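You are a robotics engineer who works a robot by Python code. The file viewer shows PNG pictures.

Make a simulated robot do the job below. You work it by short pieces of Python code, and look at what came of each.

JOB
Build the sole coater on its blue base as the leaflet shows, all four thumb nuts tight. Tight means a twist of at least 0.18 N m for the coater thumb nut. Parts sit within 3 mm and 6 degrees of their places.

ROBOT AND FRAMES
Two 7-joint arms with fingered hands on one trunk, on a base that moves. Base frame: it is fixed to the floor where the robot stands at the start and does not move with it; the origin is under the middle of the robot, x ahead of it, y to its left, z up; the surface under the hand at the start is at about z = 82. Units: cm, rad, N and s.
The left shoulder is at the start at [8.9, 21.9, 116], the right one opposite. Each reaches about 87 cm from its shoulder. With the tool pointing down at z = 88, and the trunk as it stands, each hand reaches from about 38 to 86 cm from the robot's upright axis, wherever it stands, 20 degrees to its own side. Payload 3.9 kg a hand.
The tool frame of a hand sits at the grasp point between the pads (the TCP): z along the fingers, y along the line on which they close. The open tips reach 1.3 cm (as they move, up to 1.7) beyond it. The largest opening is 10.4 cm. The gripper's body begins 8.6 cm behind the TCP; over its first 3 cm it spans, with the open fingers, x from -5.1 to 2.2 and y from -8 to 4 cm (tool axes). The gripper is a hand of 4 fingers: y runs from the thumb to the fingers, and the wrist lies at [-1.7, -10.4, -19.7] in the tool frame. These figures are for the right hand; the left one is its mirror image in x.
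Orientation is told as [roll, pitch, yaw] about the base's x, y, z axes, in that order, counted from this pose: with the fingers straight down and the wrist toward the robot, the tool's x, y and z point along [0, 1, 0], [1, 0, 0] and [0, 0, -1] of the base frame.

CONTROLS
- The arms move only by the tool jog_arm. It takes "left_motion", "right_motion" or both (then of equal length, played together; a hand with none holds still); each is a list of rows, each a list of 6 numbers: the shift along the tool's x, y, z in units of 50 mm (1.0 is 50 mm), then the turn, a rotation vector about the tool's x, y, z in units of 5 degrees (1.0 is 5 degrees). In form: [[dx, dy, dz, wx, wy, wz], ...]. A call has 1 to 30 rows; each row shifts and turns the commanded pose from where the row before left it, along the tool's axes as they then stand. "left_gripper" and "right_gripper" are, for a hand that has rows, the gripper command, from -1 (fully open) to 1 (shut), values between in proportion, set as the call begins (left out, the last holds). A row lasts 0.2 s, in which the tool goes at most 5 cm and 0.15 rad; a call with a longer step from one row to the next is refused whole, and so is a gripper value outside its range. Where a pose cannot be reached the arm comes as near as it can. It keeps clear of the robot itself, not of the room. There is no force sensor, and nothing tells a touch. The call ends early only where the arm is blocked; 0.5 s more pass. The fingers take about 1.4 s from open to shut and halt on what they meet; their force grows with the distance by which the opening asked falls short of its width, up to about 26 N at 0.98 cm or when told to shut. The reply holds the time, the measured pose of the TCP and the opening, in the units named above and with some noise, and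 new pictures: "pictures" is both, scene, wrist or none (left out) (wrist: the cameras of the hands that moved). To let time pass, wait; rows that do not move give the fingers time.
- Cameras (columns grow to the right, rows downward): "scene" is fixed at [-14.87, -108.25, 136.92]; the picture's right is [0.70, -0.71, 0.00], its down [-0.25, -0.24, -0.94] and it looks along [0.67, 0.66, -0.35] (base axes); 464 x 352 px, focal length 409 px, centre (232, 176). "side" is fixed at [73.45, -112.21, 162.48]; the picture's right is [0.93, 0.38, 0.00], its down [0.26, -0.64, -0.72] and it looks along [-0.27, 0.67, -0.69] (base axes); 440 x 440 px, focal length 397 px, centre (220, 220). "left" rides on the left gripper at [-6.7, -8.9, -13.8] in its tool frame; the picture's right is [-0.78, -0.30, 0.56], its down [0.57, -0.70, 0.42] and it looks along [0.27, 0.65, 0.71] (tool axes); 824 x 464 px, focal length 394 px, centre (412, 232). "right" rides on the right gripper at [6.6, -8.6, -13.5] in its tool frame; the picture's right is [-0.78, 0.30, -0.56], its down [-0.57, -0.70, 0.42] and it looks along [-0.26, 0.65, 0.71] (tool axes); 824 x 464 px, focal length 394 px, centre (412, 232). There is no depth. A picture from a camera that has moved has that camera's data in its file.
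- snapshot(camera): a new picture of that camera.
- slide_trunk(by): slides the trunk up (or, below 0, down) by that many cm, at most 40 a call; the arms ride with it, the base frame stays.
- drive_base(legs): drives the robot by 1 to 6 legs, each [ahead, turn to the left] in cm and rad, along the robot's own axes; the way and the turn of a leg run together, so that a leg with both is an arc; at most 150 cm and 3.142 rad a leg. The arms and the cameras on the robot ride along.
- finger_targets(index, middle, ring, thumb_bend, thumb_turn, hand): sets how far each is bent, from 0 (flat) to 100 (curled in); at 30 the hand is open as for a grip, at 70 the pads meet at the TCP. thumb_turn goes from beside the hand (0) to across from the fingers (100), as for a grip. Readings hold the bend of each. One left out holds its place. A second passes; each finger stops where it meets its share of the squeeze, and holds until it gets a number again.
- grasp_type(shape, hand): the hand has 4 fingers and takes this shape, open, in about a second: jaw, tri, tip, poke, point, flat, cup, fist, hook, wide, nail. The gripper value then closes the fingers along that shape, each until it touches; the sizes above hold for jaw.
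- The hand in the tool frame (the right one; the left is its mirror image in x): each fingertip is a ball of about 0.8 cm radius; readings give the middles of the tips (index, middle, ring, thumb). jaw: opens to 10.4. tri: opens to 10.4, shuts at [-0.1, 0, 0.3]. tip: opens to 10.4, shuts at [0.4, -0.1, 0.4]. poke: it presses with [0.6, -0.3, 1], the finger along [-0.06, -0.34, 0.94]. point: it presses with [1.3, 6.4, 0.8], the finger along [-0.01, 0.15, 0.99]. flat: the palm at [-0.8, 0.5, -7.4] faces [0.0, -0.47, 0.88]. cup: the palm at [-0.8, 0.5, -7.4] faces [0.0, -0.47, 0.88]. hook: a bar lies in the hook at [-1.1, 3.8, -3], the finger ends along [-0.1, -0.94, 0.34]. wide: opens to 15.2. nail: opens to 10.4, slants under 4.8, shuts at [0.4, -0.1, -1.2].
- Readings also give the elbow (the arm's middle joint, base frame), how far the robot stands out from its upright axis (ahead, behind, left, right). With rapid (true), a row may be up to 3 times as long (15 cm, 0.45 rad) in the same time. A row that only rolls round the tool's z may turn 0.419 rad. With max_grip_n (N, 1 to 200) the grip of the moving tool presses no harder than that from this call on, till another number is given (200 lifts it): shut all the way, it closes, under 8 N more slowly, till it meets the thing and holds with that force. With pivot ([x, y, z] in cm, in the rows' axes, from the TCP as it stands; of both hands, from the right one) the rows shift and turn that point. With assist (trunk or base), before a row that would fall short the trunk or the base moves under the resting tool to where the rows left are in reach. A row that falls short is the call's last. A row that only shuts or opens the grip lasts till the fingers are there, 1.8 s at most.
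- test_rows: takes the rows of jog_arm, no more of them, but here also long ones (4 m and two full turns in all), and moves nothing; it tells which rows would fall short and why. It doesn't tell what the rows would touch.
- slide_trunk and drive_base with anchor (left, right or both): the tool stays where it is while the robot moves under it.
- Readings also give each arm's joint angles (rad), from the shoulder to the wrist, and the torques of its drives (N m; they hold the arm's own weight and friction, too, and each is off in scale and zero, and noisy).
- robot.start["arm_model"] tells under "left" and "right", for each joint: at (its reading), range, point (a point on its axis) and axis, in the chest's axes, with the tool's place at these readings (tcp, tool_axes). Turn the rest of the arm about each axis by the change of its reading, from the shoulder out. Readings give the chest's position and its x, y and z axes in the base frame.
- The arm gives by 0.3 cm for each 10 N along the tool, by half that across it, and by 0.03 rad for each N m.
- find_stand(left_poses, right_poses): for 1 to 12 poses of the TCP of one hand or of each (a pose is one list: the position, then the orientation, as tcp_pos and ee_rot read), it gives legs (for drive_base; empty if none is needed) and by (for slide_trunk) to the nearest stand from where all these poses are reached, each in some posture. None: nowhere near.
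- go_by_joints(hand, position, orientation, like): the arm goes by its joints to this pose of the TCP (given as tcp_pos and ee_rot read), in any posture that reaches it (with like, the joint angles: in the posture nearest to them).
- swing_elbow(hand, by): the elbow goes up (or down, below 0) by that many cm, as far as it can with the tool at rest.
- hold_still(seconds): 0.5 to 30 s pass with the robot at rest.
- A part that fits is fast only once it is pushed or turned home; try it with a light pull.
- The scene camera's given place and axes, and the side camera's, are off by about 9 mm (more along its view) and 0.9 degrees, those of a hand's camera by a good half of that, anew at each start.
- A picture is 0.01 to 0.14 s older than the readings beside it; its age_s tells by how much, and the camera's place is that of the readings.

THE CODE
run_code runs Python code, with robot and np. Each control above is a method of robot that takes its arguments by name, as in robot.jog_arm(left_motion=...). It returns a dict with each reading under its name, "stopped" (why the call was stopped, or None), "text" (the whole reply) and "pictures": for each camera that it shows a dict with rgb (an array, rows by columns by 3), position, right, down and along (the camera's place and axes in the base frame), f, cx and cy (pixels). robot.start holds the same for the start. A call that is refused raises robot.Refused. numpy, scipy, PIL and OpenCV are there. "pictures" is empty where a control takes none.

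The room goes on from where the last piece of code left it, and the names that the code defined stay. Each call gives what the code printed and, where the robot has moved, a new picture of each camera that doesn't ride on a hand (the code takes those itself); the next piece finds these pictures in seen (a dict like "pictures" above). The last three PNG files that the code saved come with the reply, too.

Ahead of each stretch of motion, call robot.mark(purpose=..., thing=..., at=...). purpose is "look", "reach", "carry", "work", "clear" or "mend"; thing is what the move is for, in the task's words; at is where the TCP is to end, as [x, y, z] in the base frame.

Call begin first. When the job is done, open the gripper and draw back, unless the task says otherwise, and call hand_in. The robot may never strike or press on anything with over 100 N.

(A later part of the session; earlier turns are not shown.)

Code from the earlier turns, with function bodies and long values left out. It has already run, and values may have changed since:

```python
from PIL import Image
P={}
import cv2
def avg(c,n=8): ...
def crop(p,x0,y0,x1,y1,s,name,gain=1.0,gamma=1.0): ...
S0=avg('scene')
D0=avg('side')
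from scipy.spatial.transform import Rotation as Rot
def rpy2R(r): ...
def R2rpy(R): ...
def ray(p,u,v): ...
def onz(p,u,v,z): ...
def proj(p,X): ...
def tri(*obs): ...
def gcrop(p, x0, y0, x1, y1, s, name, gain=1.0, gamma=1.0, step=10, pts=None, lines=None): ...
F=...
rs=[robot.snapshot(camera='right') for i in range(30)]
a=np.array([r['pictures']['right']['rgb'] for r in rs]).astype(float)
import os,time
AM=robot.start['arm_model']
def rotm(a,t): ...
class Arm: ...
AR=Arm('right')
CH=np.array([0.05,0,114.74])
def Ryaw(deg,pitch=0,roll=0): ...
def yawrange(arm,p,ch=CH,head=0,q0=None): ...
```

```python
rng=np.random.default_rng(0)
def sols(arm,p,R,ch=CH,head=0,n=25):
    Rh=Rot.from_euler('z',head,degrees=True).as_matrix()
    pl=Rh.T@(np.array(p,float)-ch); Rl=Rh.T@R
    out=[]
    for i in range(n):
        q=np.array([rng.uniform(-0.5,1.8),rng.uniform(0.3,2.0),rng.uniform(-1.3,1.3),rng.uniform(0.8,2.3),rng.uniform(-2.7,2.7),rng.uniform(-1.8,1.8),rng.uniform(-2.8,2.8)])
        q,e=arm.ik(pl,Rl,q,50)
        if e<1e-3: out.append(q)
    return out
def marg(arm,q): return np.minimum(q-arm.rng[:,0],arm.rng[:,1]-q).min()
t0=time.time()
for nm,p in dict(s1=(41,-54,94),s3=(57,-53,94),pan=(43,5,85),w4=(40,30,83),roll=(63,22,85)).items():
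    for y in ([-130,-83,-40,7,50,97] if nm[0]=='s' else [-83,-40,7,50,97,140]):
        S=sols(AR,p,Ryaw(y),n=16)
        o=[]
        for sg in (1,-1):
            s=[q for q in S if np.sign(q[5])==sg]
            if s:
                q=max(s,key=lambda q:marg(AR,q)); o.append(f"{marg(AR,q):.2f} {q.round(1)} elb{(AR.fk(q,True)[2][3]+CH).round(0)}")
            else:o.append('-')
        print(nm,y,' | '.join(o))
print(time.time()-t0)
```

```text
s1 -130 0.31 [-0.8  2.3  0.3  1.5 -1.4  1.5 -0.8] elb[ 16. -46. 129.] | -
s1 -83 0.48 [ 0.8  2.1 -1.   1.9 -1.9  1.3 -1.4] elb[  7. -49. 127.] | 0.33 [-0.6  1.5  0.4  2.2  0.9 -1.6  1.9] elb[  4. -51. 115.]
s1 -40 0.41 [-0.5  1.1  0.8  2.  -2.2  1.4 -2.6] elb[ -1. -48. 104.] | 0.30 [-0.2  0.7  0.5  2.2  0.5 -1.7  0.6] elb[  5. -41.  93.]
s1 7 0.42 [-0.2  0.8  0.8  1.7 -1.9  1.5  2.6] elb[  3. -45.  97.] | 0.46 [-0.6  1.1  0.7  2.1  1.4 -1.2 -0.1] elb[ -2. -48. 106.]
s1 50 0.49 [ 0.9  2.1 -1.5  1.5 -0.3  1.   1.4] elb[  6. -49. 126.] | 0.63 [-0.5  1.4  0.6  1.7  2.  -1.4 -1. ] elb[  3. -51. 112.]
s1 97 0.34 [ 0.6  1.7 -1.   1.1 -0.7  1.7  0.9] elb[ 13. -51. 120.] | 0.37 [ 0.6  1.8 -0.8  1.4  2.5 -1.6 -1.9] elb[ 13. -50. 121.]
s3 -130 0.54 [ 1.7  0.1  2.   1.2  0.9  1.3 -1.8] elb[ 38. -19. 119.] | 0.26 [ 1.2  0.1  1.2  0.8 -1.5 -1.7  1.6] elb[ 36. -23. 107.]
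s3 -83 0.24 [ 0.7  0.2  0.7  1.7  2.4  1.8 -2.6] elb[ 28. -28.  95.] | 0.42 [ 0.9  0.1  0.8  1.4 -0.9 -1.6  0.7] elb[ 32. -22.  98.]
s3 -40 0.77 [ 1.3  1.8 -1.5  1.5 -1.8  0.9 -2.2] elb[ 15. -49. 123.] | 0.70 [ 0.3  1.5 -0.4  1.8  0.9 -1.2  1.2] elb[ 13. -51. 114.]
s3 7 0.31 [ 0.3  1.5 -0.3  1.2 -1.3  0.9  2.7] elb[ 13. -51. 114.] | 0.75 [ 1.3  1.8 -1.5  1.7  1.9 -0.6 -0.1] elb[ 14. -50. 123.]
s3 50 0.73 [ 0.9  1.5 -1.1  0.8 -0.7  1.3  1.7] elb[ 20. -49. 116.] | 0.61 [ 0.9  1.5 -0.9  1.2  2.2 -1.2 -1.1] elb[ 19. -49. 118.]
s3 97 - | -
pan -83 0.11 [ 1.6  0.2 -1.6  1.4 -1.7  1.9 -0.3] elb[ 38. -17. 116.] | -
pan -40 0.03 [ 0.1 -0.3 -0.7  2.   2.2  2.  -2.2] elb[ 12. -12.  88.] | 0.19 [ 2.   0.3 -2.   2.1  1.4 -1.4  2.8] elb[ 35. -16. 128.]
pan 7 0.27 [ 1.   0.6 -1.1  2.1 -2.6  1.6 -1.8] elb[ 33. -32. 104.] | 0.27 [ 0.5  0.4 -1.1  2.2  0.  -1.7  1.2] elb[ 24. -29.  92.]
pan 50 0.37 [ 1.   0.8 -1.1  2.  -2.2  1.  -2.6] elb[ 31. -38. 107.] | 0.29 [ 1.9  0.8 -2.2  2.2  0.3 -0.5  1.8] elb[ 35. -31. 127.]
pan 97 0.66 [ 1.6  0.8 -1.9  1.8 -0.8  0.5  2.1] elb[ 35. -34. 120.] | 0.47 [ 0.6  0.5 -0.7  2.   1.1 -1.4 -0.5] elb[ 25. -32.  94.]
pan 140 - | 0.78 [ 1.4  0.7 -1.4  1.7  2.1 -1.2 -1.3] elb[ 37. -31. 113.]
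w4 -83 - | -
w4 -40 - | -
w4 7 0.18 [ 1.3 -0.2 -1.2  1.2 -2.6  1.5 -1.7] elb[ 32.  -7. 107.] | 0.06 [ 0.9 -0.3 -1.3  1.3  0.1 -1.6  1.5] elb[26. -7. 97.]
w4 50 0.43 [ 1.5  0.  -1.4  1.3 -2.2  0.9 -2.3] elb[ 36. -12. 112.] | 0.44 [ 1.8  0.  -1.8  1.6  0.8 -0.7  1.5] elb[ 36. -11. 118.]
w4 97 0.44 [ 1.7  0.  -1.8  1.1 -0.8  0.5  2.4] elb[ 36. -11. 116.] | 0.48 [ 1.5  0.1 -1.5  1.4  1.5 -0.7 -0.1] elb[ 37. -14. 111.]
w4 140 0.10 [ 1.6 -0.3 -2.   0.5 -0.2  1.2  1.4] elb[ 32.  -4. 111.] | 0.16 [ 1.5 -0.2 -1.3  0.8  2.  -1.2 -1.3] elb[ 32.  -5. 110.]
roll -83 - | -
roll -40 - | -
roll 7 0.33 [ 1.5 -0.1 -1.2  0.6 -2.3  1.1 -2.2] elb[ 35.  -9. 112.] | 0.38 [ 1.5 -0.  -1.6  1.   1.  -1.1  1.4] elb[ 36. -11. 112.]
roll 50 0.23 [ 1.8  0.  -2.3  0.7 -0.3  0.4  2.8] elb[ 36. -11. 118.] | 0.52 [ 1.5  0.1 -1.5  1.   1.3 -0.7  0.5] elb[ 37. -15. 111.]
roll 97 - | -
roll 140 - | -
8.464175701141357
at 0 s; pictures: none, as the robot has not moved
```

```python
def orth(M):
    U,s,Vt=np.linalg.svd(M); return U@Vt
# nominal camera mounts (from start data)
def mount(h,p,r=robot.start):
    R=rpy2R(r[h+'_ee_rot']); t=np.array(r[h+'_tcp_pos'])
    return R.T@(p['position']-t), orth(R.T@np.stack([p['right'],p['down'],p['along']],1))
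MR0=mount('right',P['right']); ML0=mount('left',P['left']); print(MR0,ML0)
def camat(t,R,M=None,rgb=None):
    M=MR0 if M is None else M
    Rc=R@M[1]; return dict(position=np.array(t,float)+R@M[0],right=Rc[:,0],down=Rc[:,1],along=Rc[:,2],f=393.7,cx=412.,cy=232.,rgb=rgb)
hm=np.zeros((464,824),np.uint8)
cv2.fillPoly(hm,[np.array([(422,212),(440,190),(470,170),(520,155),(530,143),(560,142),(610,155),(680,185),(824,255),(824,464),(690,464),(640,400),(605,335),(520,405),(470,415),(440,445),(400,464),(358,464),(365,420),(395,380),(430,360),(440,330),(460,315),(475,285),(490,250),(455,245)])],1)
def vis(cam,X,m=hm):
    X=np.asarray(X,float);uv=proj(cam,X); z=(X-cam['position'])@cam['along']
    ok=(uv[:,0]>4)&(uv[:,0]<820)&(uv[:,1]>4)&(uv[:,1]<460)&(z>0)
    ui=np.clip(uv.astype(int),[0,0],[823,463])
    return ok&(m[ui[:,1],ui[:,0]]==0),uv
BL=np.array([63.1,-47.5,82]);Wd=np.array([6.2,-40,0]);Up=np.array([14.5,1.9,25.2])
LP=np.array([BL+a*Wd+b*Up for a in np.linspace(.05,.95,8) for b in np.linspace(.05,.85,6)])
BP=np.array([[40.4,-53,94.5],[40.9,-57.3,94.5],[57.2,-51,94.5],[57.8,-55.4,94.5],[43.5,-48.3,89],[45,-61,89],[53,-47.3,89],[54.6,-60,89],[49,-54,83]])
best=[]
for i in range(40000):
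    t=np.array([rng.uniform(40,62),rng.uniform(-85,-50),rng.uniform(103,120)]); a=(rng.uniform(-50,20),rng.uniform(-45,0),rng.uniform(-15,15))
    cam=camat(t,Ryaw(*a)); v,uv=vis(cam,LP)
    if v.mean()>0.97:
        ar=cv2.contourArea(cv2.convexHull(uv.astype(np.float32)))
        best.append((ar,vis(cam,BP)[0].sum(),t.round(1),np.round(a)))
best.sort(key=lambda b:-b[0])
for b in best[:12]: print(b)
print([b for b in best if b[1]>=5][:5])
```

```text
(array([  6.666,  -8.62 , -13.637]), array([[-0.777, -0.572, -0.263],
       [ 0.297, -0.702,  0.648],
       [-0.555,  0.425,  0.715]])) (array([ -6.377,  -8.903, -13.645]), array([[-0.776,  0.573,  0.264],
       [-0.297, -0.701,  0.648],
       [ 0.556,  0.424,  0.715]]))
(117840.20852032462, np.int64(1), array([ 58.7, -62.8, 107.6]), array([-35.,  -7.,   1.]))
(117552.57604036503, np.int64(2), array([ 54.8, -59.8, 103.2]), array([-42., -25.,   6.]))
(114234.24262479314, np.int64(3), array([ 54.4, -59.6, 103.3]), array([-49., -16.,  13.]))
(112452.22303073804, np.int64(0), array([ 58.9, -56.8, 103.6]), array([-48., -27.,   3.]))
(111919.27295250428, np.int64(1), array([ 55.3, -61.2, 105.9]), array([-42., -23.,  13.]))
(110819.81078025371, np.int64(2), array([ 55.1, -59.4, 105.9]), array([-43., -19.,   2.]))
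(107553.82430067839, np.int64(3), array([ 58.2, -56.6, 104.1]), array([-49., -13.,  -3.]))
(106675.59340871595, np.int64(3), array([ 52.1, -63.5, 107.3]), array([-38., -14.,   8.]))
(105505.28555354537, np.int64(2), array([ 55.5, -57.5, 105. ]), array([-36., -30.,  -5.]))
(105249.46468448392, np.int64(0), array([ 59.2, -56.9, 105.5]), array([-48., -23.,   2.]))
(104918.63191745372, np.int64(3), array([ 55.9, -59.4, 105.5]), array([-46., -13.,   9.]))
(102315.31180027314, np.int64(3), array([ 52. , -64.1, 106.7]), array([-30., -20.,   6.]))
[(80574.43420819065, np.int64(6), array([ 46.7, -58.4, 112.9]), array([-49., -10.,   1.])), (78913.2787681491, np.int64(5), array([ 45.4, -65.1, 112.4]), array([-35.,  -7.,   6.])), (76910.3243054986, np.int64(5), array([ 43.3, -67.6, 109.6]), array([-28., -15.,   8.])), (76809.49410656674, np.int64(6), array([ 44.1, -60.6, 108.4]), array([-42., -11.,  10.])), (76191.78004704186, np.int64(5), array([ 44.2, -71.5, 105.3]), array([-19., -20.,  15.]))]
at 0 s; pictures: none, as the robot has not moved
```

```python
pA=np.array([53,-60,108.]);RA=Ryaw(-40,-17,5)
S=[q for q in sols(AR,pA,RA,n=60) if q[5]<0]
S.sort(key=lambda q:np.abs(q-AR.q0)[:4].sum())
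HP=np.array([[0,0,0],[0,7.5,1.2],[0,-6.9,1.2],[-5,7.5,0],[6.6,-8.6,-13.5],[-1.7,-10.4,-19.7]])
for q in S[:5]:
    print(q.round(2),marg(AR,q),(AR.fk(q,True)[2][3]+CH).round())
q=S[0]
for s in np.linspace(0,1,9):
    t,R=AR.fk(AR.q0+(q-AR.q0)*s); W=t+CH+HP@R.T
    print(W[0].round(),W[:,0].max().round(),W[:,2].min().round())
qA=q
```

```text
[-0.08  1.24  0.44  1.91  0.71 -1.3   0.84] 0.6049656396690617 [  8. -50. 106.]
[-0.39  1.49  0.53  1.91  0.86 -1.1   1.02] 0.6051665594938318 [  5. -51. 114.]
[ 0.2   0.91  0.47  1.89  0.47 -1.5   0.56] 0.5028303882932152 [ 15. -46.  99.]
[-0.79  1.64  0.78  1.89  0.93 -0.94  1.15] 0.363161471816399 [  4. -51. 119.]
[ 0.33  0.77  0.52  1.87  0.34 -1.57  0.42] 0.43529929507688325 [ 18. -43.  97.]
[ 50. -35. 112.] 57.0 111.0
[ 53. -27. 119.] 60.0 116.0
[ 54. -24. 129.] 62.0 123.0
[ 56. -30. 139.] 62.0 132.0
[ 57. -41. 143.] 63.0 132.0
[ 57. -52. 139.] 64.0 127.0
[ 57. -60. 130.] 64.0 122.0
[ 56. -62. 119.] 62.0 114.0
[ 53. -60. 108.] 59.0 105.0
at 0 s; pictures: none, as the robot has not moved
```

```python
qA=S[1]
robot.mark(purpose="look",thing="leaflet",at=pA.tolist())
r=robot.go_by_joints(hand='right',position=pA.tolist(),orientation=R2rpy(RA).tolist(),like=qA.tolist())
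print(r['text'])
LAST=r
VIEWS={}
def view(name,c='right',n=6):
    p=avg(c,n); p['read']=LAST; p['cam']=c; VIEWS[name]=p; return p
p=view('A')
Image.fromarray(p['rgb']).resize((1648,928),Image.LANCZOS).save('a.png')
print(R2rpy(RA))
```

```text
time_s: 4.5
left_tcp_pos: [50.95, 9.3, 116.69]
left_ee_rot: [0.001, -0.001, 0.001]
left_finger_gap: 10.38
left_shape: jaw
left_bend: [30.0, 30.0, 30.0, 30.0, 98.0]
left_fingertips: [[-1.21, 5.9, 0.3], [1.07, 5.9, 0.39], [3.49, 5.98, -0.06], [0.01, -5.98, 0.05]]
left_joint angles: [1.222, 0.876, -0.522, 2.194, 1.127, -2.012, 1.225]
left_joint torques: [13.57, 3.76, 11.27, 0.39, -1.54, 0.57, -0.17]
left_elbow: [33.67, 37.77, 114.07]
right_tcp_pos: [53.09, -59.95, 107.98]
right_ee_rot: [0.088, -0.3, -0.697]
right_finger_gap: 10.37
right_shape: jaw
right_bend: [30.0, 30.0, 30.0, 30.0, 98.0]
right_fingertips: [[1.21, 5.93, 0.3], [-1.05, 6.01, 0.38], [-3.49, 6.02, 0.04], [0.05, -6.09, 0.13]]
right_joint angles: [-0.346, 1.464, 0.513, 1.909, 0.841, -1.121, 1.005]
right_joint torques: [7.13, 12.09, 10.89, 0.98, -1.24, 0.85, 0.01]
right_elbow: [5.15, -51.23, 112.94]
trunk travel left (down, up): [-60.0, 34.0]
robot x, y, heading: [-0.01, -0.35, -0.003]
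stands out: [59.5, 23.5, 45.2, 67.6]
chest position: [0.04, 0.04, 114.58]
chest axes: [[1.0, 0.0, -0.0001], [0.0, 1.0, 0.0001], [0.0001, -0.0001, 1.0]]
[ 0.087 -0.297 -0.698]
at 5 s; pictures: scene, side, a.png
```

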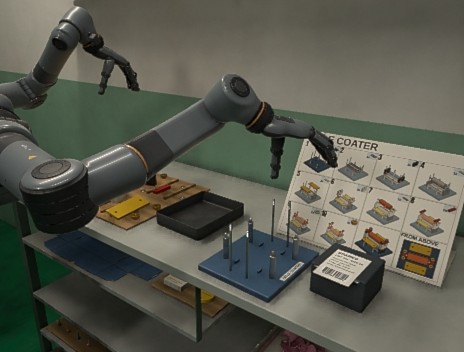

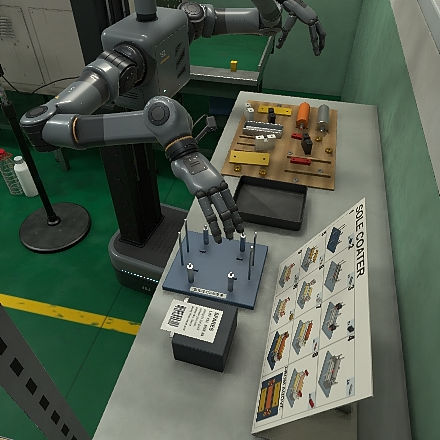

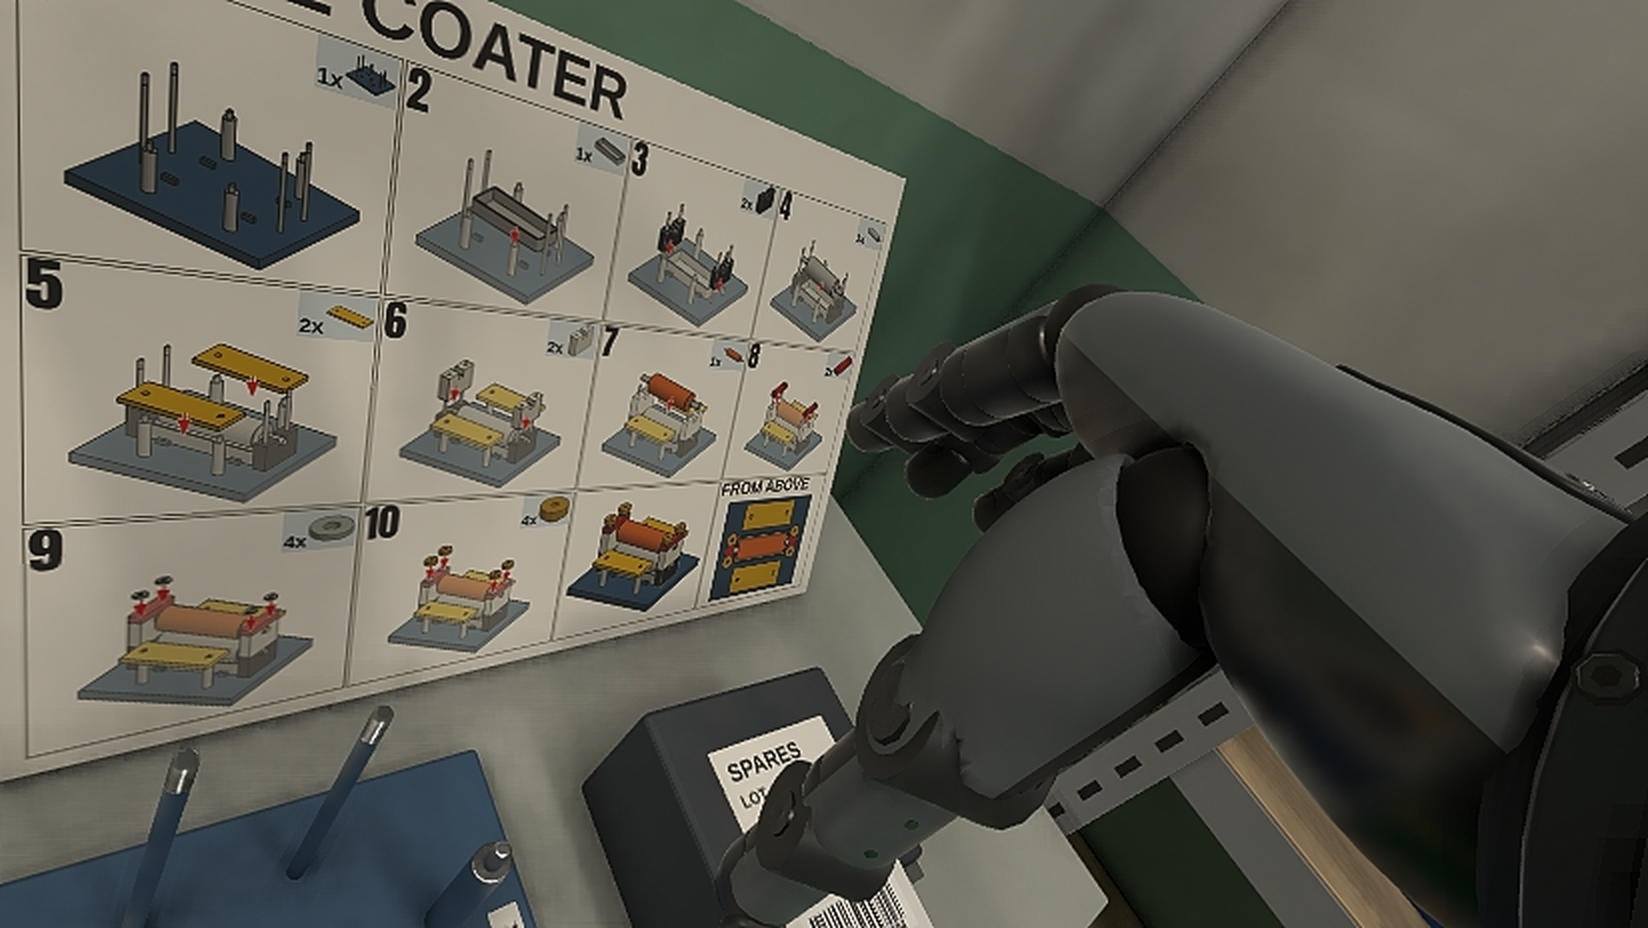

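```python
p=view('A',n=16)
src=np.float32([[10.5,127.5],[433,178.5],[404,293.5],[14,378]]); 
src=np.float32([[11,127],[430.5,177],[401,292],[13.5,379]])
dst=np.float32([[10,450],[2010,450],[2010,1350],[10,1350]])
H=cv2.getPerspectiveTransform(src-.5,dst)
w=cv2.warpPerspective(p['rgb'],H,(2040,1400),flags=cv2.INTER_CUBIC)
w=np.clip(w*1.6,0,255).astype(np.uint8)
Image.fromarray(w[:,:1030]).save('a.png');Image.fromarray(w[:,1000:]).save('b.png')
D1=avg('side',12)
gcrop(D1,215,95,345,195,10,'c.png',1.2)
```

```text
at 5 s; pictures: a.png, b.png, c.png
```

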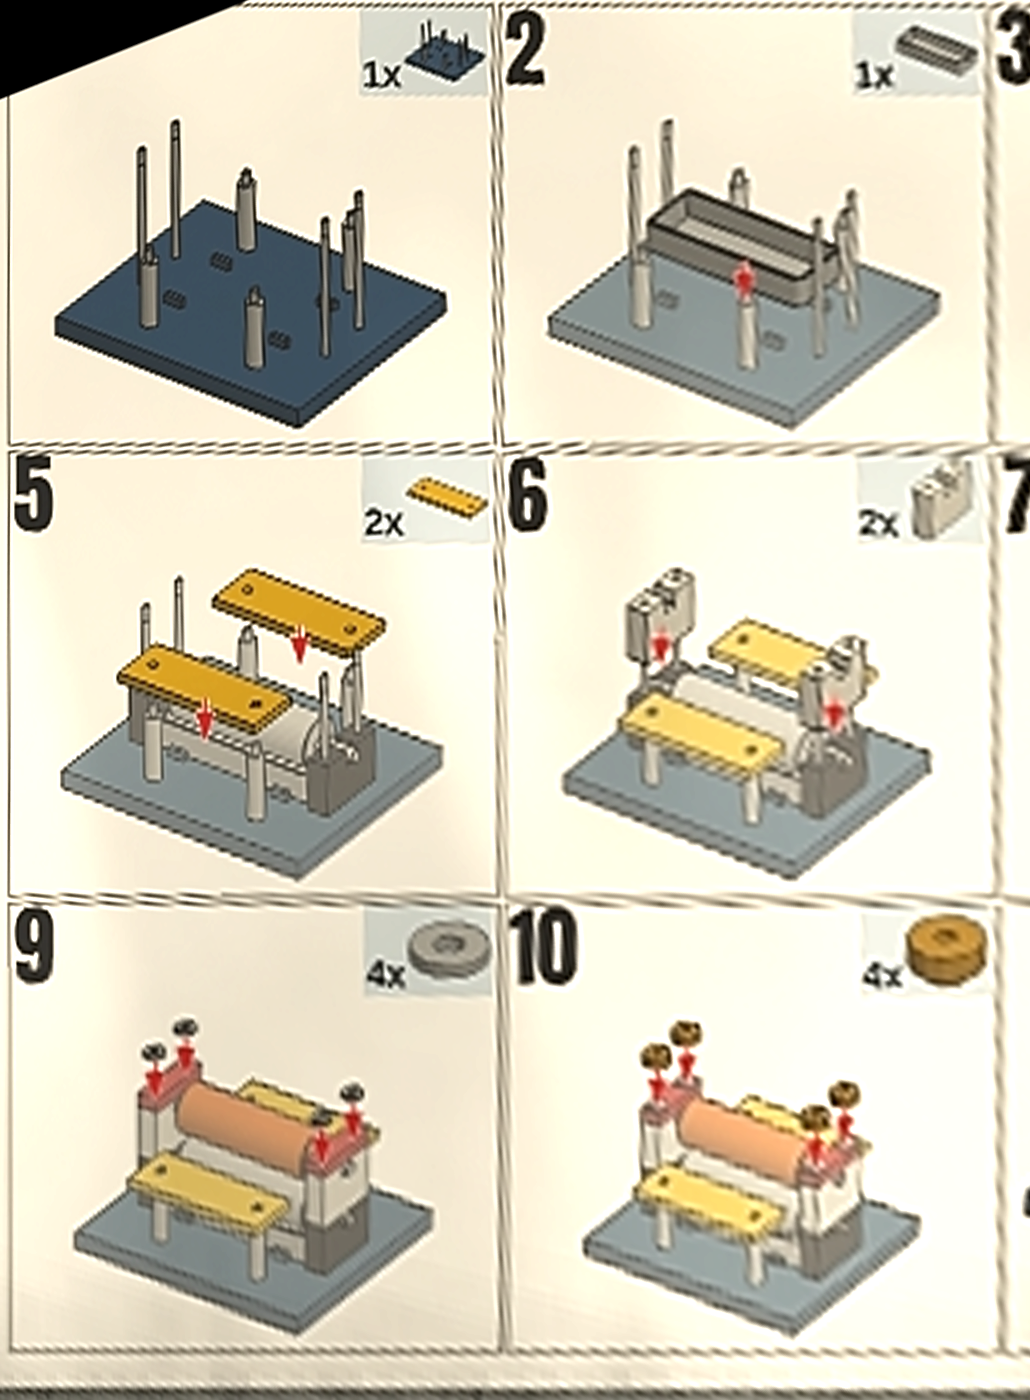

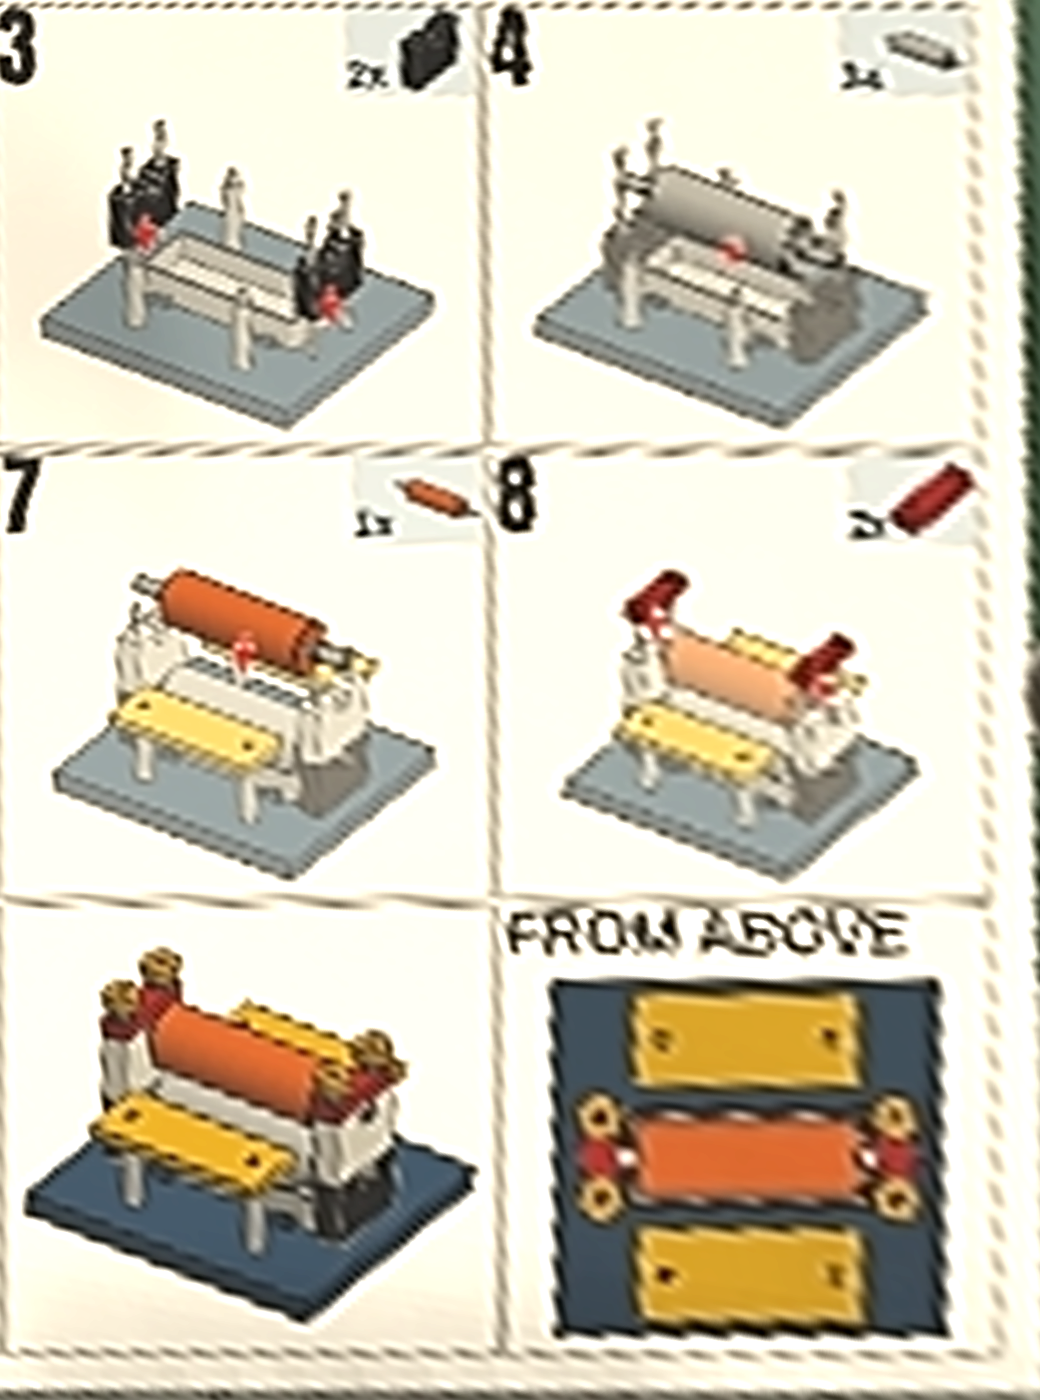

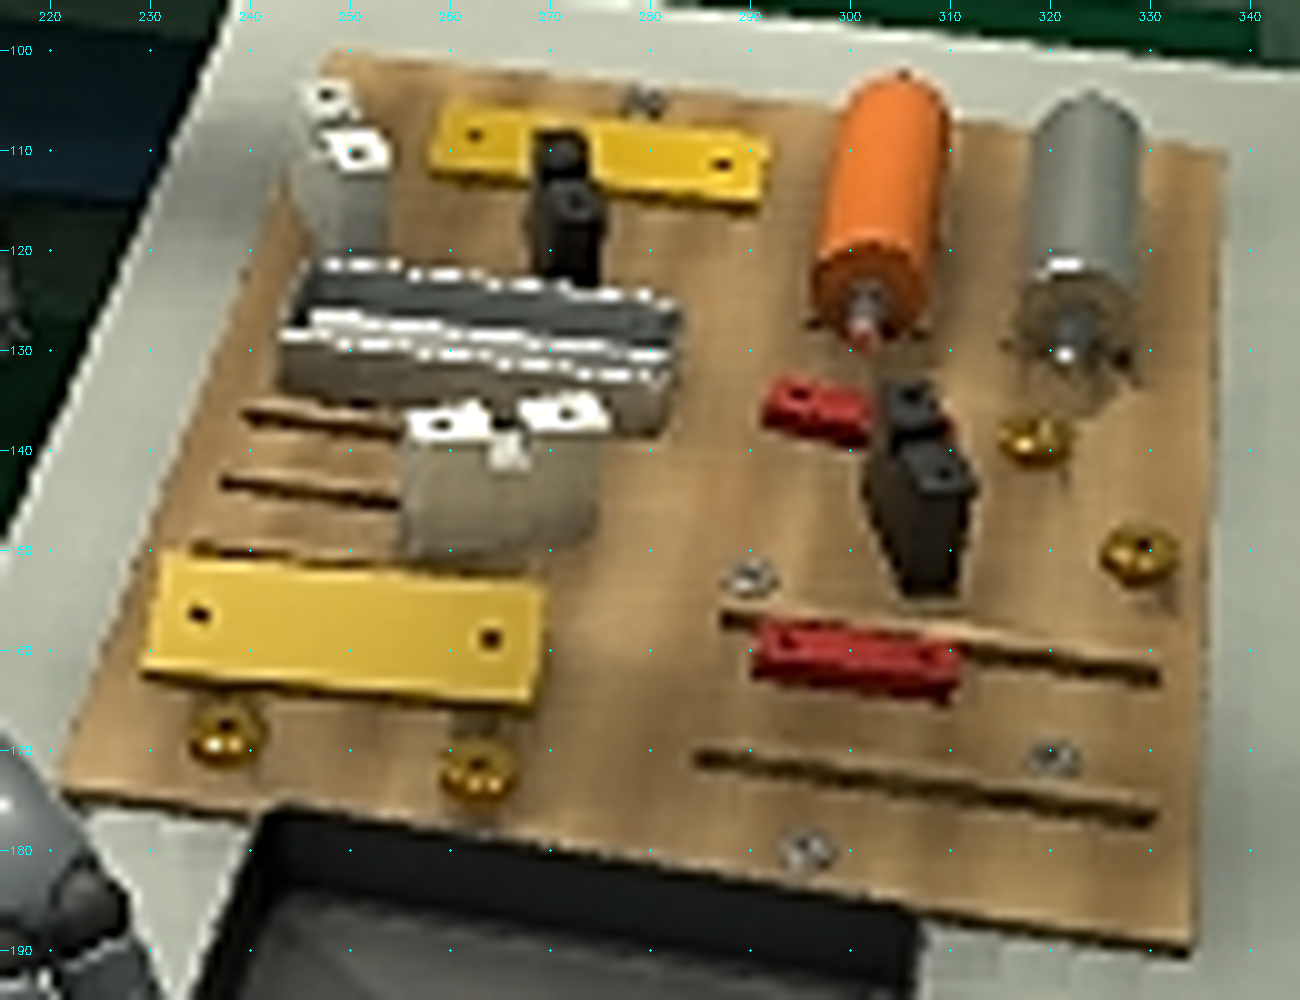

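```python
from scipy.spatial.transform import Slerp
from scipy.interpolate import PchipInterpolator
CMD={'right':(pA.copy(),RA.copy()),'left':(np.array([50.9,9.35,116.7]),rpy2R([0,0,0]))}
LOG=[]
def meas(h='right',r=None):
    r=LAST if r is None else r
    return np.array(r[h+'_tcp_pos']),rpy2R(r[h+'_ee_rot'])
def ypr(R):
    a=np.degrees(R2rpy(R)); return np.array([a[2],a[1],a[0]])
def mkpath(start,wps,v=4.0,w=0.13,acc=1.5,vend=None,n=None,rad=3.0):
    """wps: list of (p,R) or (p,R,v). polyline with rounded corners, trapezoid speed, returns poses per row"""
    Ps=[np.array(start[0],float)];Rs=[start[1]];Vs=[]
    for x in wps:
        Ps.append(np.array(x[0],float));Rs.append(x[1]);Vs.append(x[2] if len(x)>2 else v)
    dp=[];dR=[];dv=[]
    L=[max(np.linalg.norm(Ps[i+1]-Ps[i]),Rot.from_matrix(Rs[i].T@Rs[i+1]).magnitude()/w*Vs[i],1e-4) for i in range(len(Vs))]
    S=np.r_[0,np.cumsum(L)]; s=np.linspace(0,S[-1],600)
    PP=np.stack([np.interp(s,S,np.array(Ps)[:,k]) for k in range(3)],1)
    RR=Slerp(S,Rot.from_matrix(np.array(Rs)))(np.clip(s,0,S[-1]))
    for i in range(1,len(Ps)-1):   # round corners
        r_=min(rad,L[i-1]*.45,L[i]*.45); m=np.abs(s-S[i])<r_
        if m.sum()>2:
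            a=np.array([np.interp(S[i]-r_,S,np.array(Ps)[:,k]) for k in range(3)]);b=np.array([np.interp(S[i]+r_,S,np.array(Ps)[:,k]) for k in range(3)])
            u=((s[m]-S[i]+r_)/(2*r_))[:,None]; PP[m]=(1-u)**2*a+2*u*(1-u)*Ps[i]+u*u*b
    V=np.array(Vs)[np.clip(np.searchsorted(S,s,side='right')-1,0,len(Vs)-1)].astype(float)
    ds=s[1]-s[0]; V[0]=min(V[0],acc*.5); V[-1]=min(V[-1],acc*.4 if vend is None else vend)
    for i in range(1,len(V)): V[i]=min(V[i],np.sqrt(V[i-1]**2+2*acc*ds))
    for i in range(len(V)-2,-1,-1): V[i]=min(V[i],np.sqrt(V[i+1]**2+2*acc*ds))
    T=np.r_[0,np.cumsum(ds/((V[1:]+V[:-1])/2))]
    N=max(1,int(np.ceil(T[-1]-1e-6))) if n is None else n
    si=np.interp(np.linspace(0,T[-1],N+1)[1:],T,s)
    sl=Slerp(s,RR)
    return [(np.array([np.interp(x,s,PP[:,k]) for k in range(3)]),sl(min(x,s[-1])).as_matrix()) for x in si]
def torows(start,poses):
    rows=[];p,R=start
    for q,Q in poses:
        rows.append(np.r_[R.T@(q-p)/5,np.degrees(Rot.from_matrix(R.T@Q).as_rotvec())/5].tolist());p,R=q,Q
    return rows
def report(h='right'):
    p,R=meas(h);c=CMD[h]
    print(f"t={LAST['time_s']} {h} tcp {p} ypr {ypr(R).round(1)} err {(p-c[0]).round(2)} rerr {np.degrees(Rot.from_matrix(R@c[1].T).as_rotvec()).round(2)} gap {LAST[h+'_finger_gap']} stop {LAST['stopped']} q {np.round(LAST[h+'_joint angles'],2)} ch {LAST['chest position'][2]}")
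def play(poses,h='right',grip=None,quiet=False,**kw):
    global LAST
    for i in range(0,len(poses),30):
        ch=poses[i:i+30]; a={h+'_motion':torows(CMD[h],ch)}
        if grip is not None and i==0: a[h+'_gripper']=float(grip)
        LAST=robot.jog_arm(**a,**kw); CMD[h]=(ch[-1][0].copy(),ch[-1][1].copy()); LOG.append((dict(CMD),{k:v for k,v in LAST.items() if k!='pictures'}))
        if LAST['stopped']:
            print('STOPPED',LAST['stopped']); report(h); raise RuntimeError('stopped')
    if not quiet: report(h)
    return LAST
def go(wps,h='right',grip=None,kw={},quiet=False,**k):
    return play(mkpath(CMD[h],wps,**k),h,grip,quiet,**kw)
def test(wps,h='right',**k):
    po=mkpath(CMD[h],wps,**k); st=max(1,int(np.ceil(len(po)/29))); po=po[st-1:-1:st]+[po[-1]]
    r=robot.test_rows(**{h+'_motion':torows(CMD[h],po)}); print(r['text'])
def G(gap): return 1-2*gap/10.4
BP2=np.r_[BP,[[40.4,-53,83],[40.9,-57.3,83],[57.2,-51,83],[57.8,-55.4,83],[37,-46,83],[39,-65,83],[61.2,-62,83],[59,-43.5,83]]]
best=[]
for i in range(30000):
    t=np.array([rng.uniform(42,54),rng.uniform(-60,-45),rng.uniform(100,110)]); a=(rng.uniform(-45,10),rng.uniform(-15,25),rng.uniform(-20,20))
    cam=camat(t,Ryaw(*a)); v,uv=vis(cam,BP2)
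    if v.sum()>=len(BP2)-1:
        best.append((cv2.contourArea(cv2.convexHull(uv.astype(np.float32))),v.sum(),t.round(1),np.round(a)))
best.sort(key=lambda b:-b[0])
for b in best[:8]: print(b)
# board
BD=np.array([[37,-10,84],[47,-8,84],[40,-15.5,84],[48,-14.5,84],[65,5,84],[53,0,83],[64.6,-6,83],[58.5,-13.6,83],[41,30,83],[55,28,85],[63,28,85],[34,16,86],[36,5,85],[49,8,85]])
best=[]
for i in range(30000):
    t=np.array([rng.uniform(42,54),rng.uniform(-40,-10),rng.uniform(100,112)]); a=(rng.uniform(0,70),rng.uniform(-10,10),rng.uniform(-10,10))
    cam=camat(t,Ryaw(*a)); v,uv=vis(cam,BD)
    if v.sum()>=len(BD)-1:
        best.append((cv2.contourArea(cv2.convexHull(uv.astype(np.float32))),v.sum(),t.round(1),np.round(a)))
best.sort(key=lambda b:-b[0])
for b in best[:8]: print(b)
```

```text
(141046.31468669348, np.int64(16), array([ 45.6, -58.3, 100.5]), array([-21.,  -2., -16.]))
(140458.70563599328, np.int64(16), array([ 43. , -59.3, 101.5]), array([-17.,  -5., -19.]))
(139041.79442118912, np.int64(16), array([ 44. , -56.1, 101.5]), array([-26., -10., -18.]))
(136868.8031779838, np.int64(16), array([ 44.4, -60. , 102.2]), array([-16.,  -1., -19.]))
(132997.60782381863, np.int64(16), array([ 44.9, -59.4, 102.2]), array([-17.,  -2., -17.]))
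(130830.6736940252, np.int64(16), array([ 45.2, -56.6, 100.4]), array([-32.,  -3., -15.]))
(129791.84673827278, np.int64(16), array([ 45.6, -57. , 100.3]), array([-22.,  -0., -18.]))
(127883.84840975444, np.int64(16), array([ 43.1, -54.8, 101.9]), array([-29., -12., -18.]))
(141281.51299687885, np.int64(13), array([ 50.9, -12.1, 103.2]), array([48.,  1.,  5.]))
(140623.7458347936, np.int64(13), array([ 53. , -11.1, 102.2]), array([66., -2.,  2.]))
(140290.58585632496, np.int64(13), array([ 53. , -10.8, 101.9]), array([68., -2.,  2.]))
(139511.44515269238, np.int64(13), array([ 52.6, -14.8, 100.5]), array([56., -3.,  5.]))
(138825.35157933994, np.int64(13), array([ 51.9, -12. , 103. ]), array([61., -5.,  1.]))
(136921.09326749912, np.int64(13), array([ 50.4, -10.7, 102.2]), array([59.,  5.,  0.]))
(134537.19881187234, np.int64(13), array([ 51.2, -14.4, 102.3]), array([53., -5.,  3.]))
(133815.08090854925, np.int64(13), array([ 52.2, -10.6, 107.3]), array([56., -1.,  1.]))
at 5 s; pictures: none, as the robot has not moved
```

```python
wR=[((45,-56,103),Ryaw(-22,-2,-15))]
wL=[((48,46,114),Ryaw(-45,-20,0))]
test(wR); test(wL,'left')
cam=camat(wL[0][0],wL[0][1],ML0); v,uv=vis(cam,BD,hm[:,::-1]); print(v,uv.round())
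print(len(mkpath(CMD['right'],wR)),len(mkpath(CMD['left'],wL)))
```

```text
every row is in reach
right fingertips at the last pose, as now bent (base frame): [[50.9, -57.2, 102.6], [50.1, -59.3, 103.1], [49.3, -61.4, 104.1], [39.4, -53.8, 102.7]]
every row is in reach
left fingertips at the last pose, as now bent (base frame): [[51.1, 41.2, 115.8], [52.8, 42.7, 115.7], [54.4, 44.5, 116.1], [44.0, 50.0, 111.9]]
[False  True False  True  True  True  True  True  True  True  True False False  True] [[869.  48.]
 [754.  88.]
 [833.  33.]
 [751.  62.]
 [594. 178.]
 [692. 144.]
 [618. 135.]
 [669.  95.]
 [795. 359.]
 [617. 306.]
 [552. 299.]
 [924. 200.]
 [884. 125.]
 [714. 169.]]
6 12
at 5 s; pictures: scene, side
```

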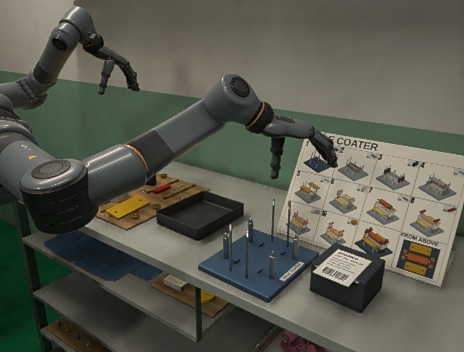

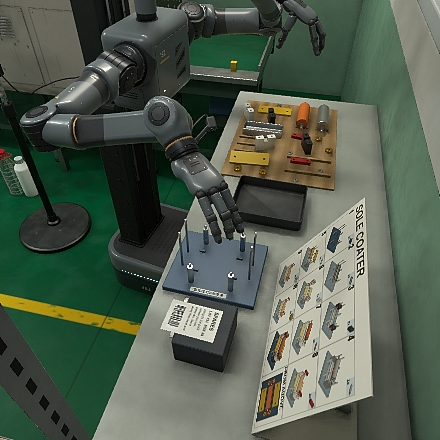

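```python
view('L0','left',10)
wL=[((46,44,114),Ryaw(-65,-15,0))]
cam=camat(wL[0][0],wL[0][1],ML0); v,uv=vis(cam,BD,hm[:,::-1]); print(v)
po=mkpath(CMD['left'],wL); t_=robot.test_rows(left_motion=torows(CMD['left'],po)); print(t_['text'])
if 'every row' in t_['text']:
    pr=mkpath(CMD['right'],wR,n=len(po))
    robot.mark(purpose="look",thing="blue base and its studs",at=[45,-56,103])
    LAST=robot.jog_arm(left_motion=torows(CMD['left'],po),right_motion=torows(CMD['right'],pr))
    CMD['left']=po[-1];CMD['right']=pr[-1]
    report('left');report()
    p=view('B',n=10); Image.fromarray(p['rgb']).resize((1648,928),Image.LANCZOS).save('a.png')
    p=view('L1','left',10); Image.fromarray(p['rgb']).resize((1648,928),Image.LANCZOS).save('b.png')
```

```text
[ True  True  True  True  True  True  True  True  True  True  True  True  True  True]
every row is in reach
left fingertips at the last pose, as now bent (base frame): [[47.3, 38.3, 115.3], [49.4, 39.2, 115.2], [51.6, 40.3, 115.6], [43.5, 49.3, 112.4]]
t=7.2 left tcp [ 46.03  44.14 113.89] ypr [-64.9 -15.    0.1] err [ 0.03  0.14 -0.11] rerr [ 0.01 -0.06  0.1 ] gap 10.38 stop None q [ 0.24  1.33  0.55  1.61  2.13 -1.78 -0.74] ch 114.87
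t=7.2 right tcp [ 44.95 -55.94 102.89] ypr [-22.1  -2.2 -14.8] err [-0.05  0.06 -0.11] rerr [ 0.08 -0.22 -0.11] gap 10.37 stop None q [-0.54  1.4   0.66  2.12  0.94 -1.36  0.62] ch 114.87
at 7 s; pictures: scene, side, a.png, b.png
```

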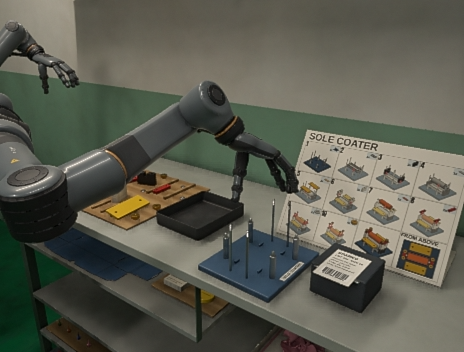

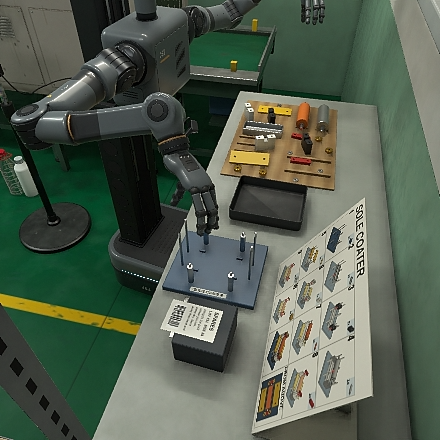

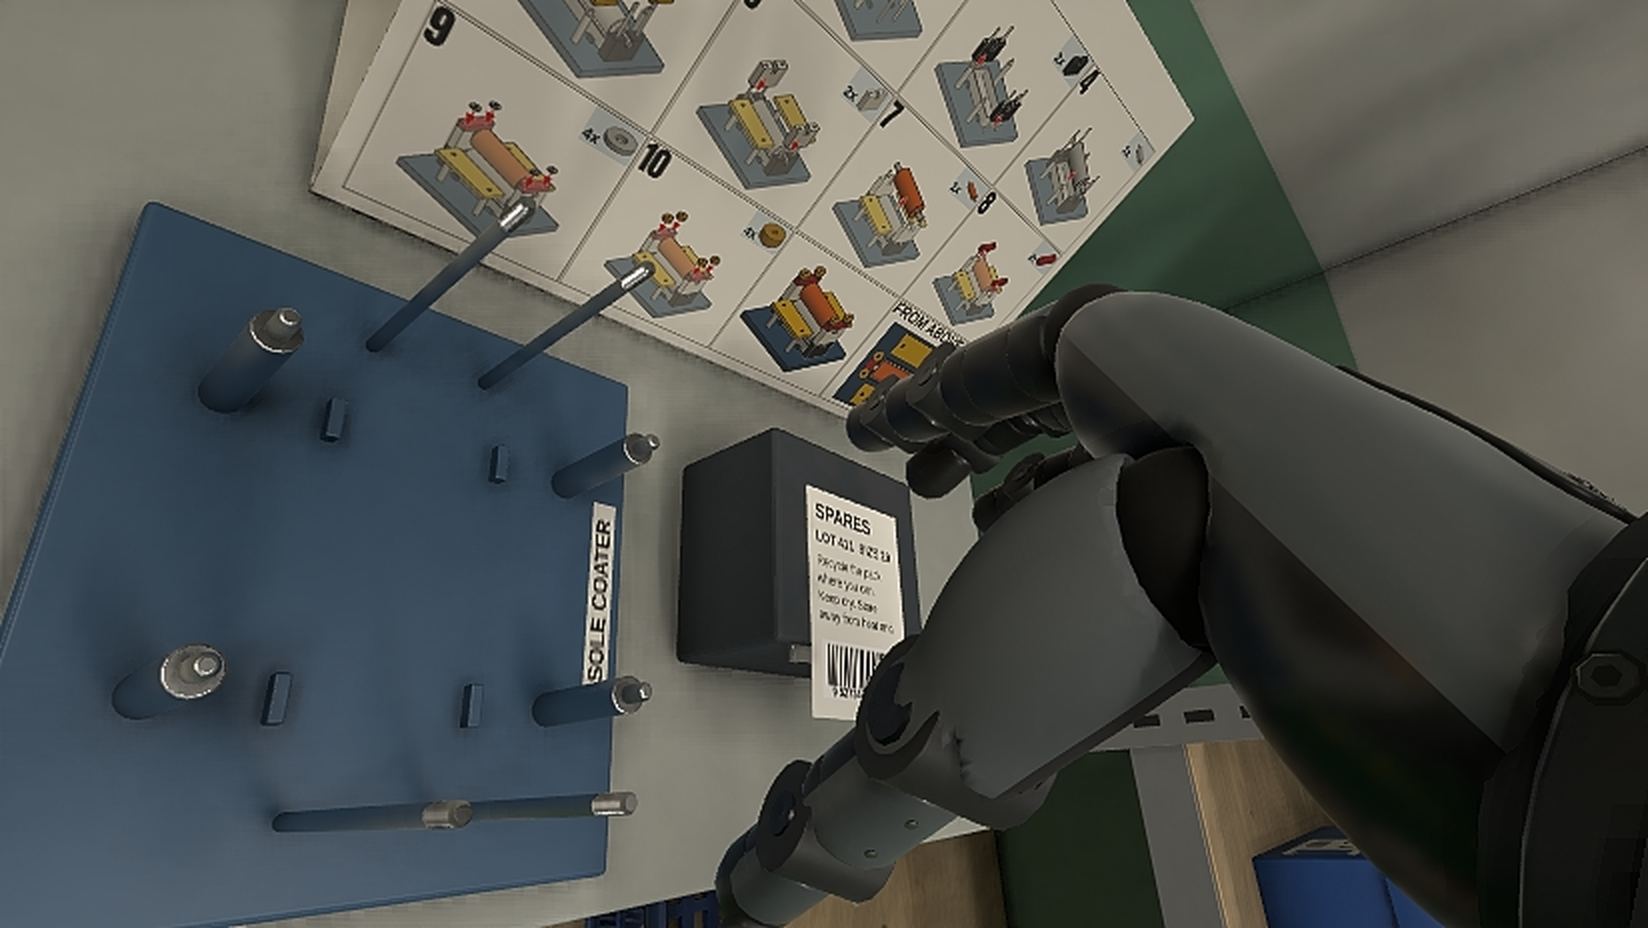

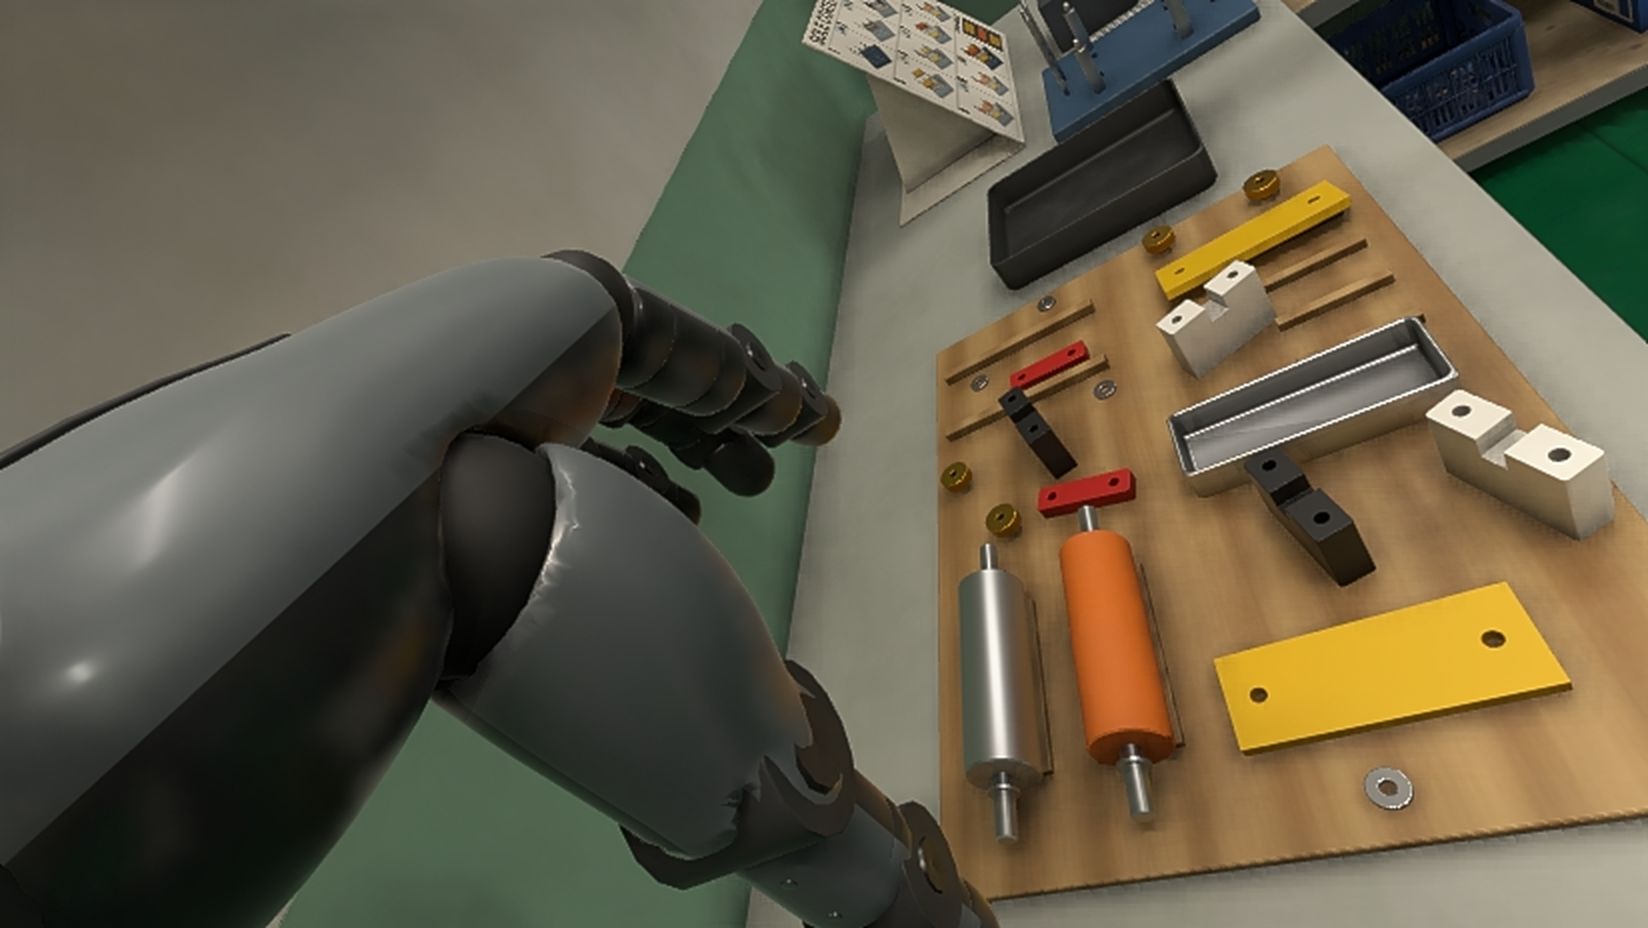

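```python
wR=[((49,-15,104),Ryaw(55,0,3))]
test(wR)
robot.mark(purpose="reach",thing="pan",at=[43,6,85])
go(wR,grip=G(8.0))
p=view('C',n=10); Image.fromarray(p['rgb']).resize((1648,928),Image.LANCZOS).save('a.png')
print(LAST['right_fingertips'])
```

```text
every row is in reach
right fingertips at the last pose, as now bent (base frame): [[51.3, -9.5, 103.8], [53.3, -10.7, 103.5], [55.3, -12.1, 103.8], [45.5, -19.9, 103.9]]
t=10.3 right tcp [ 49.05 -15.06 104.12] ypr [54.9  0.   2.9] err [ 0.05 -0.06  0.12] rerr [-0.04 -0.06 -0.05] gap 8.02 stop None q [-0.61  2.35  0.82  2.1   2.41 -0.66 -0.29] ch 114.68
[[1.12, 4.73, 0.42], [-1.16, 4.8, 0.33], [-3.32, 4.81, 0.04], [0.01, -4.88, 0.32]]
at 10 s; pictures: scene, side, a.png
```

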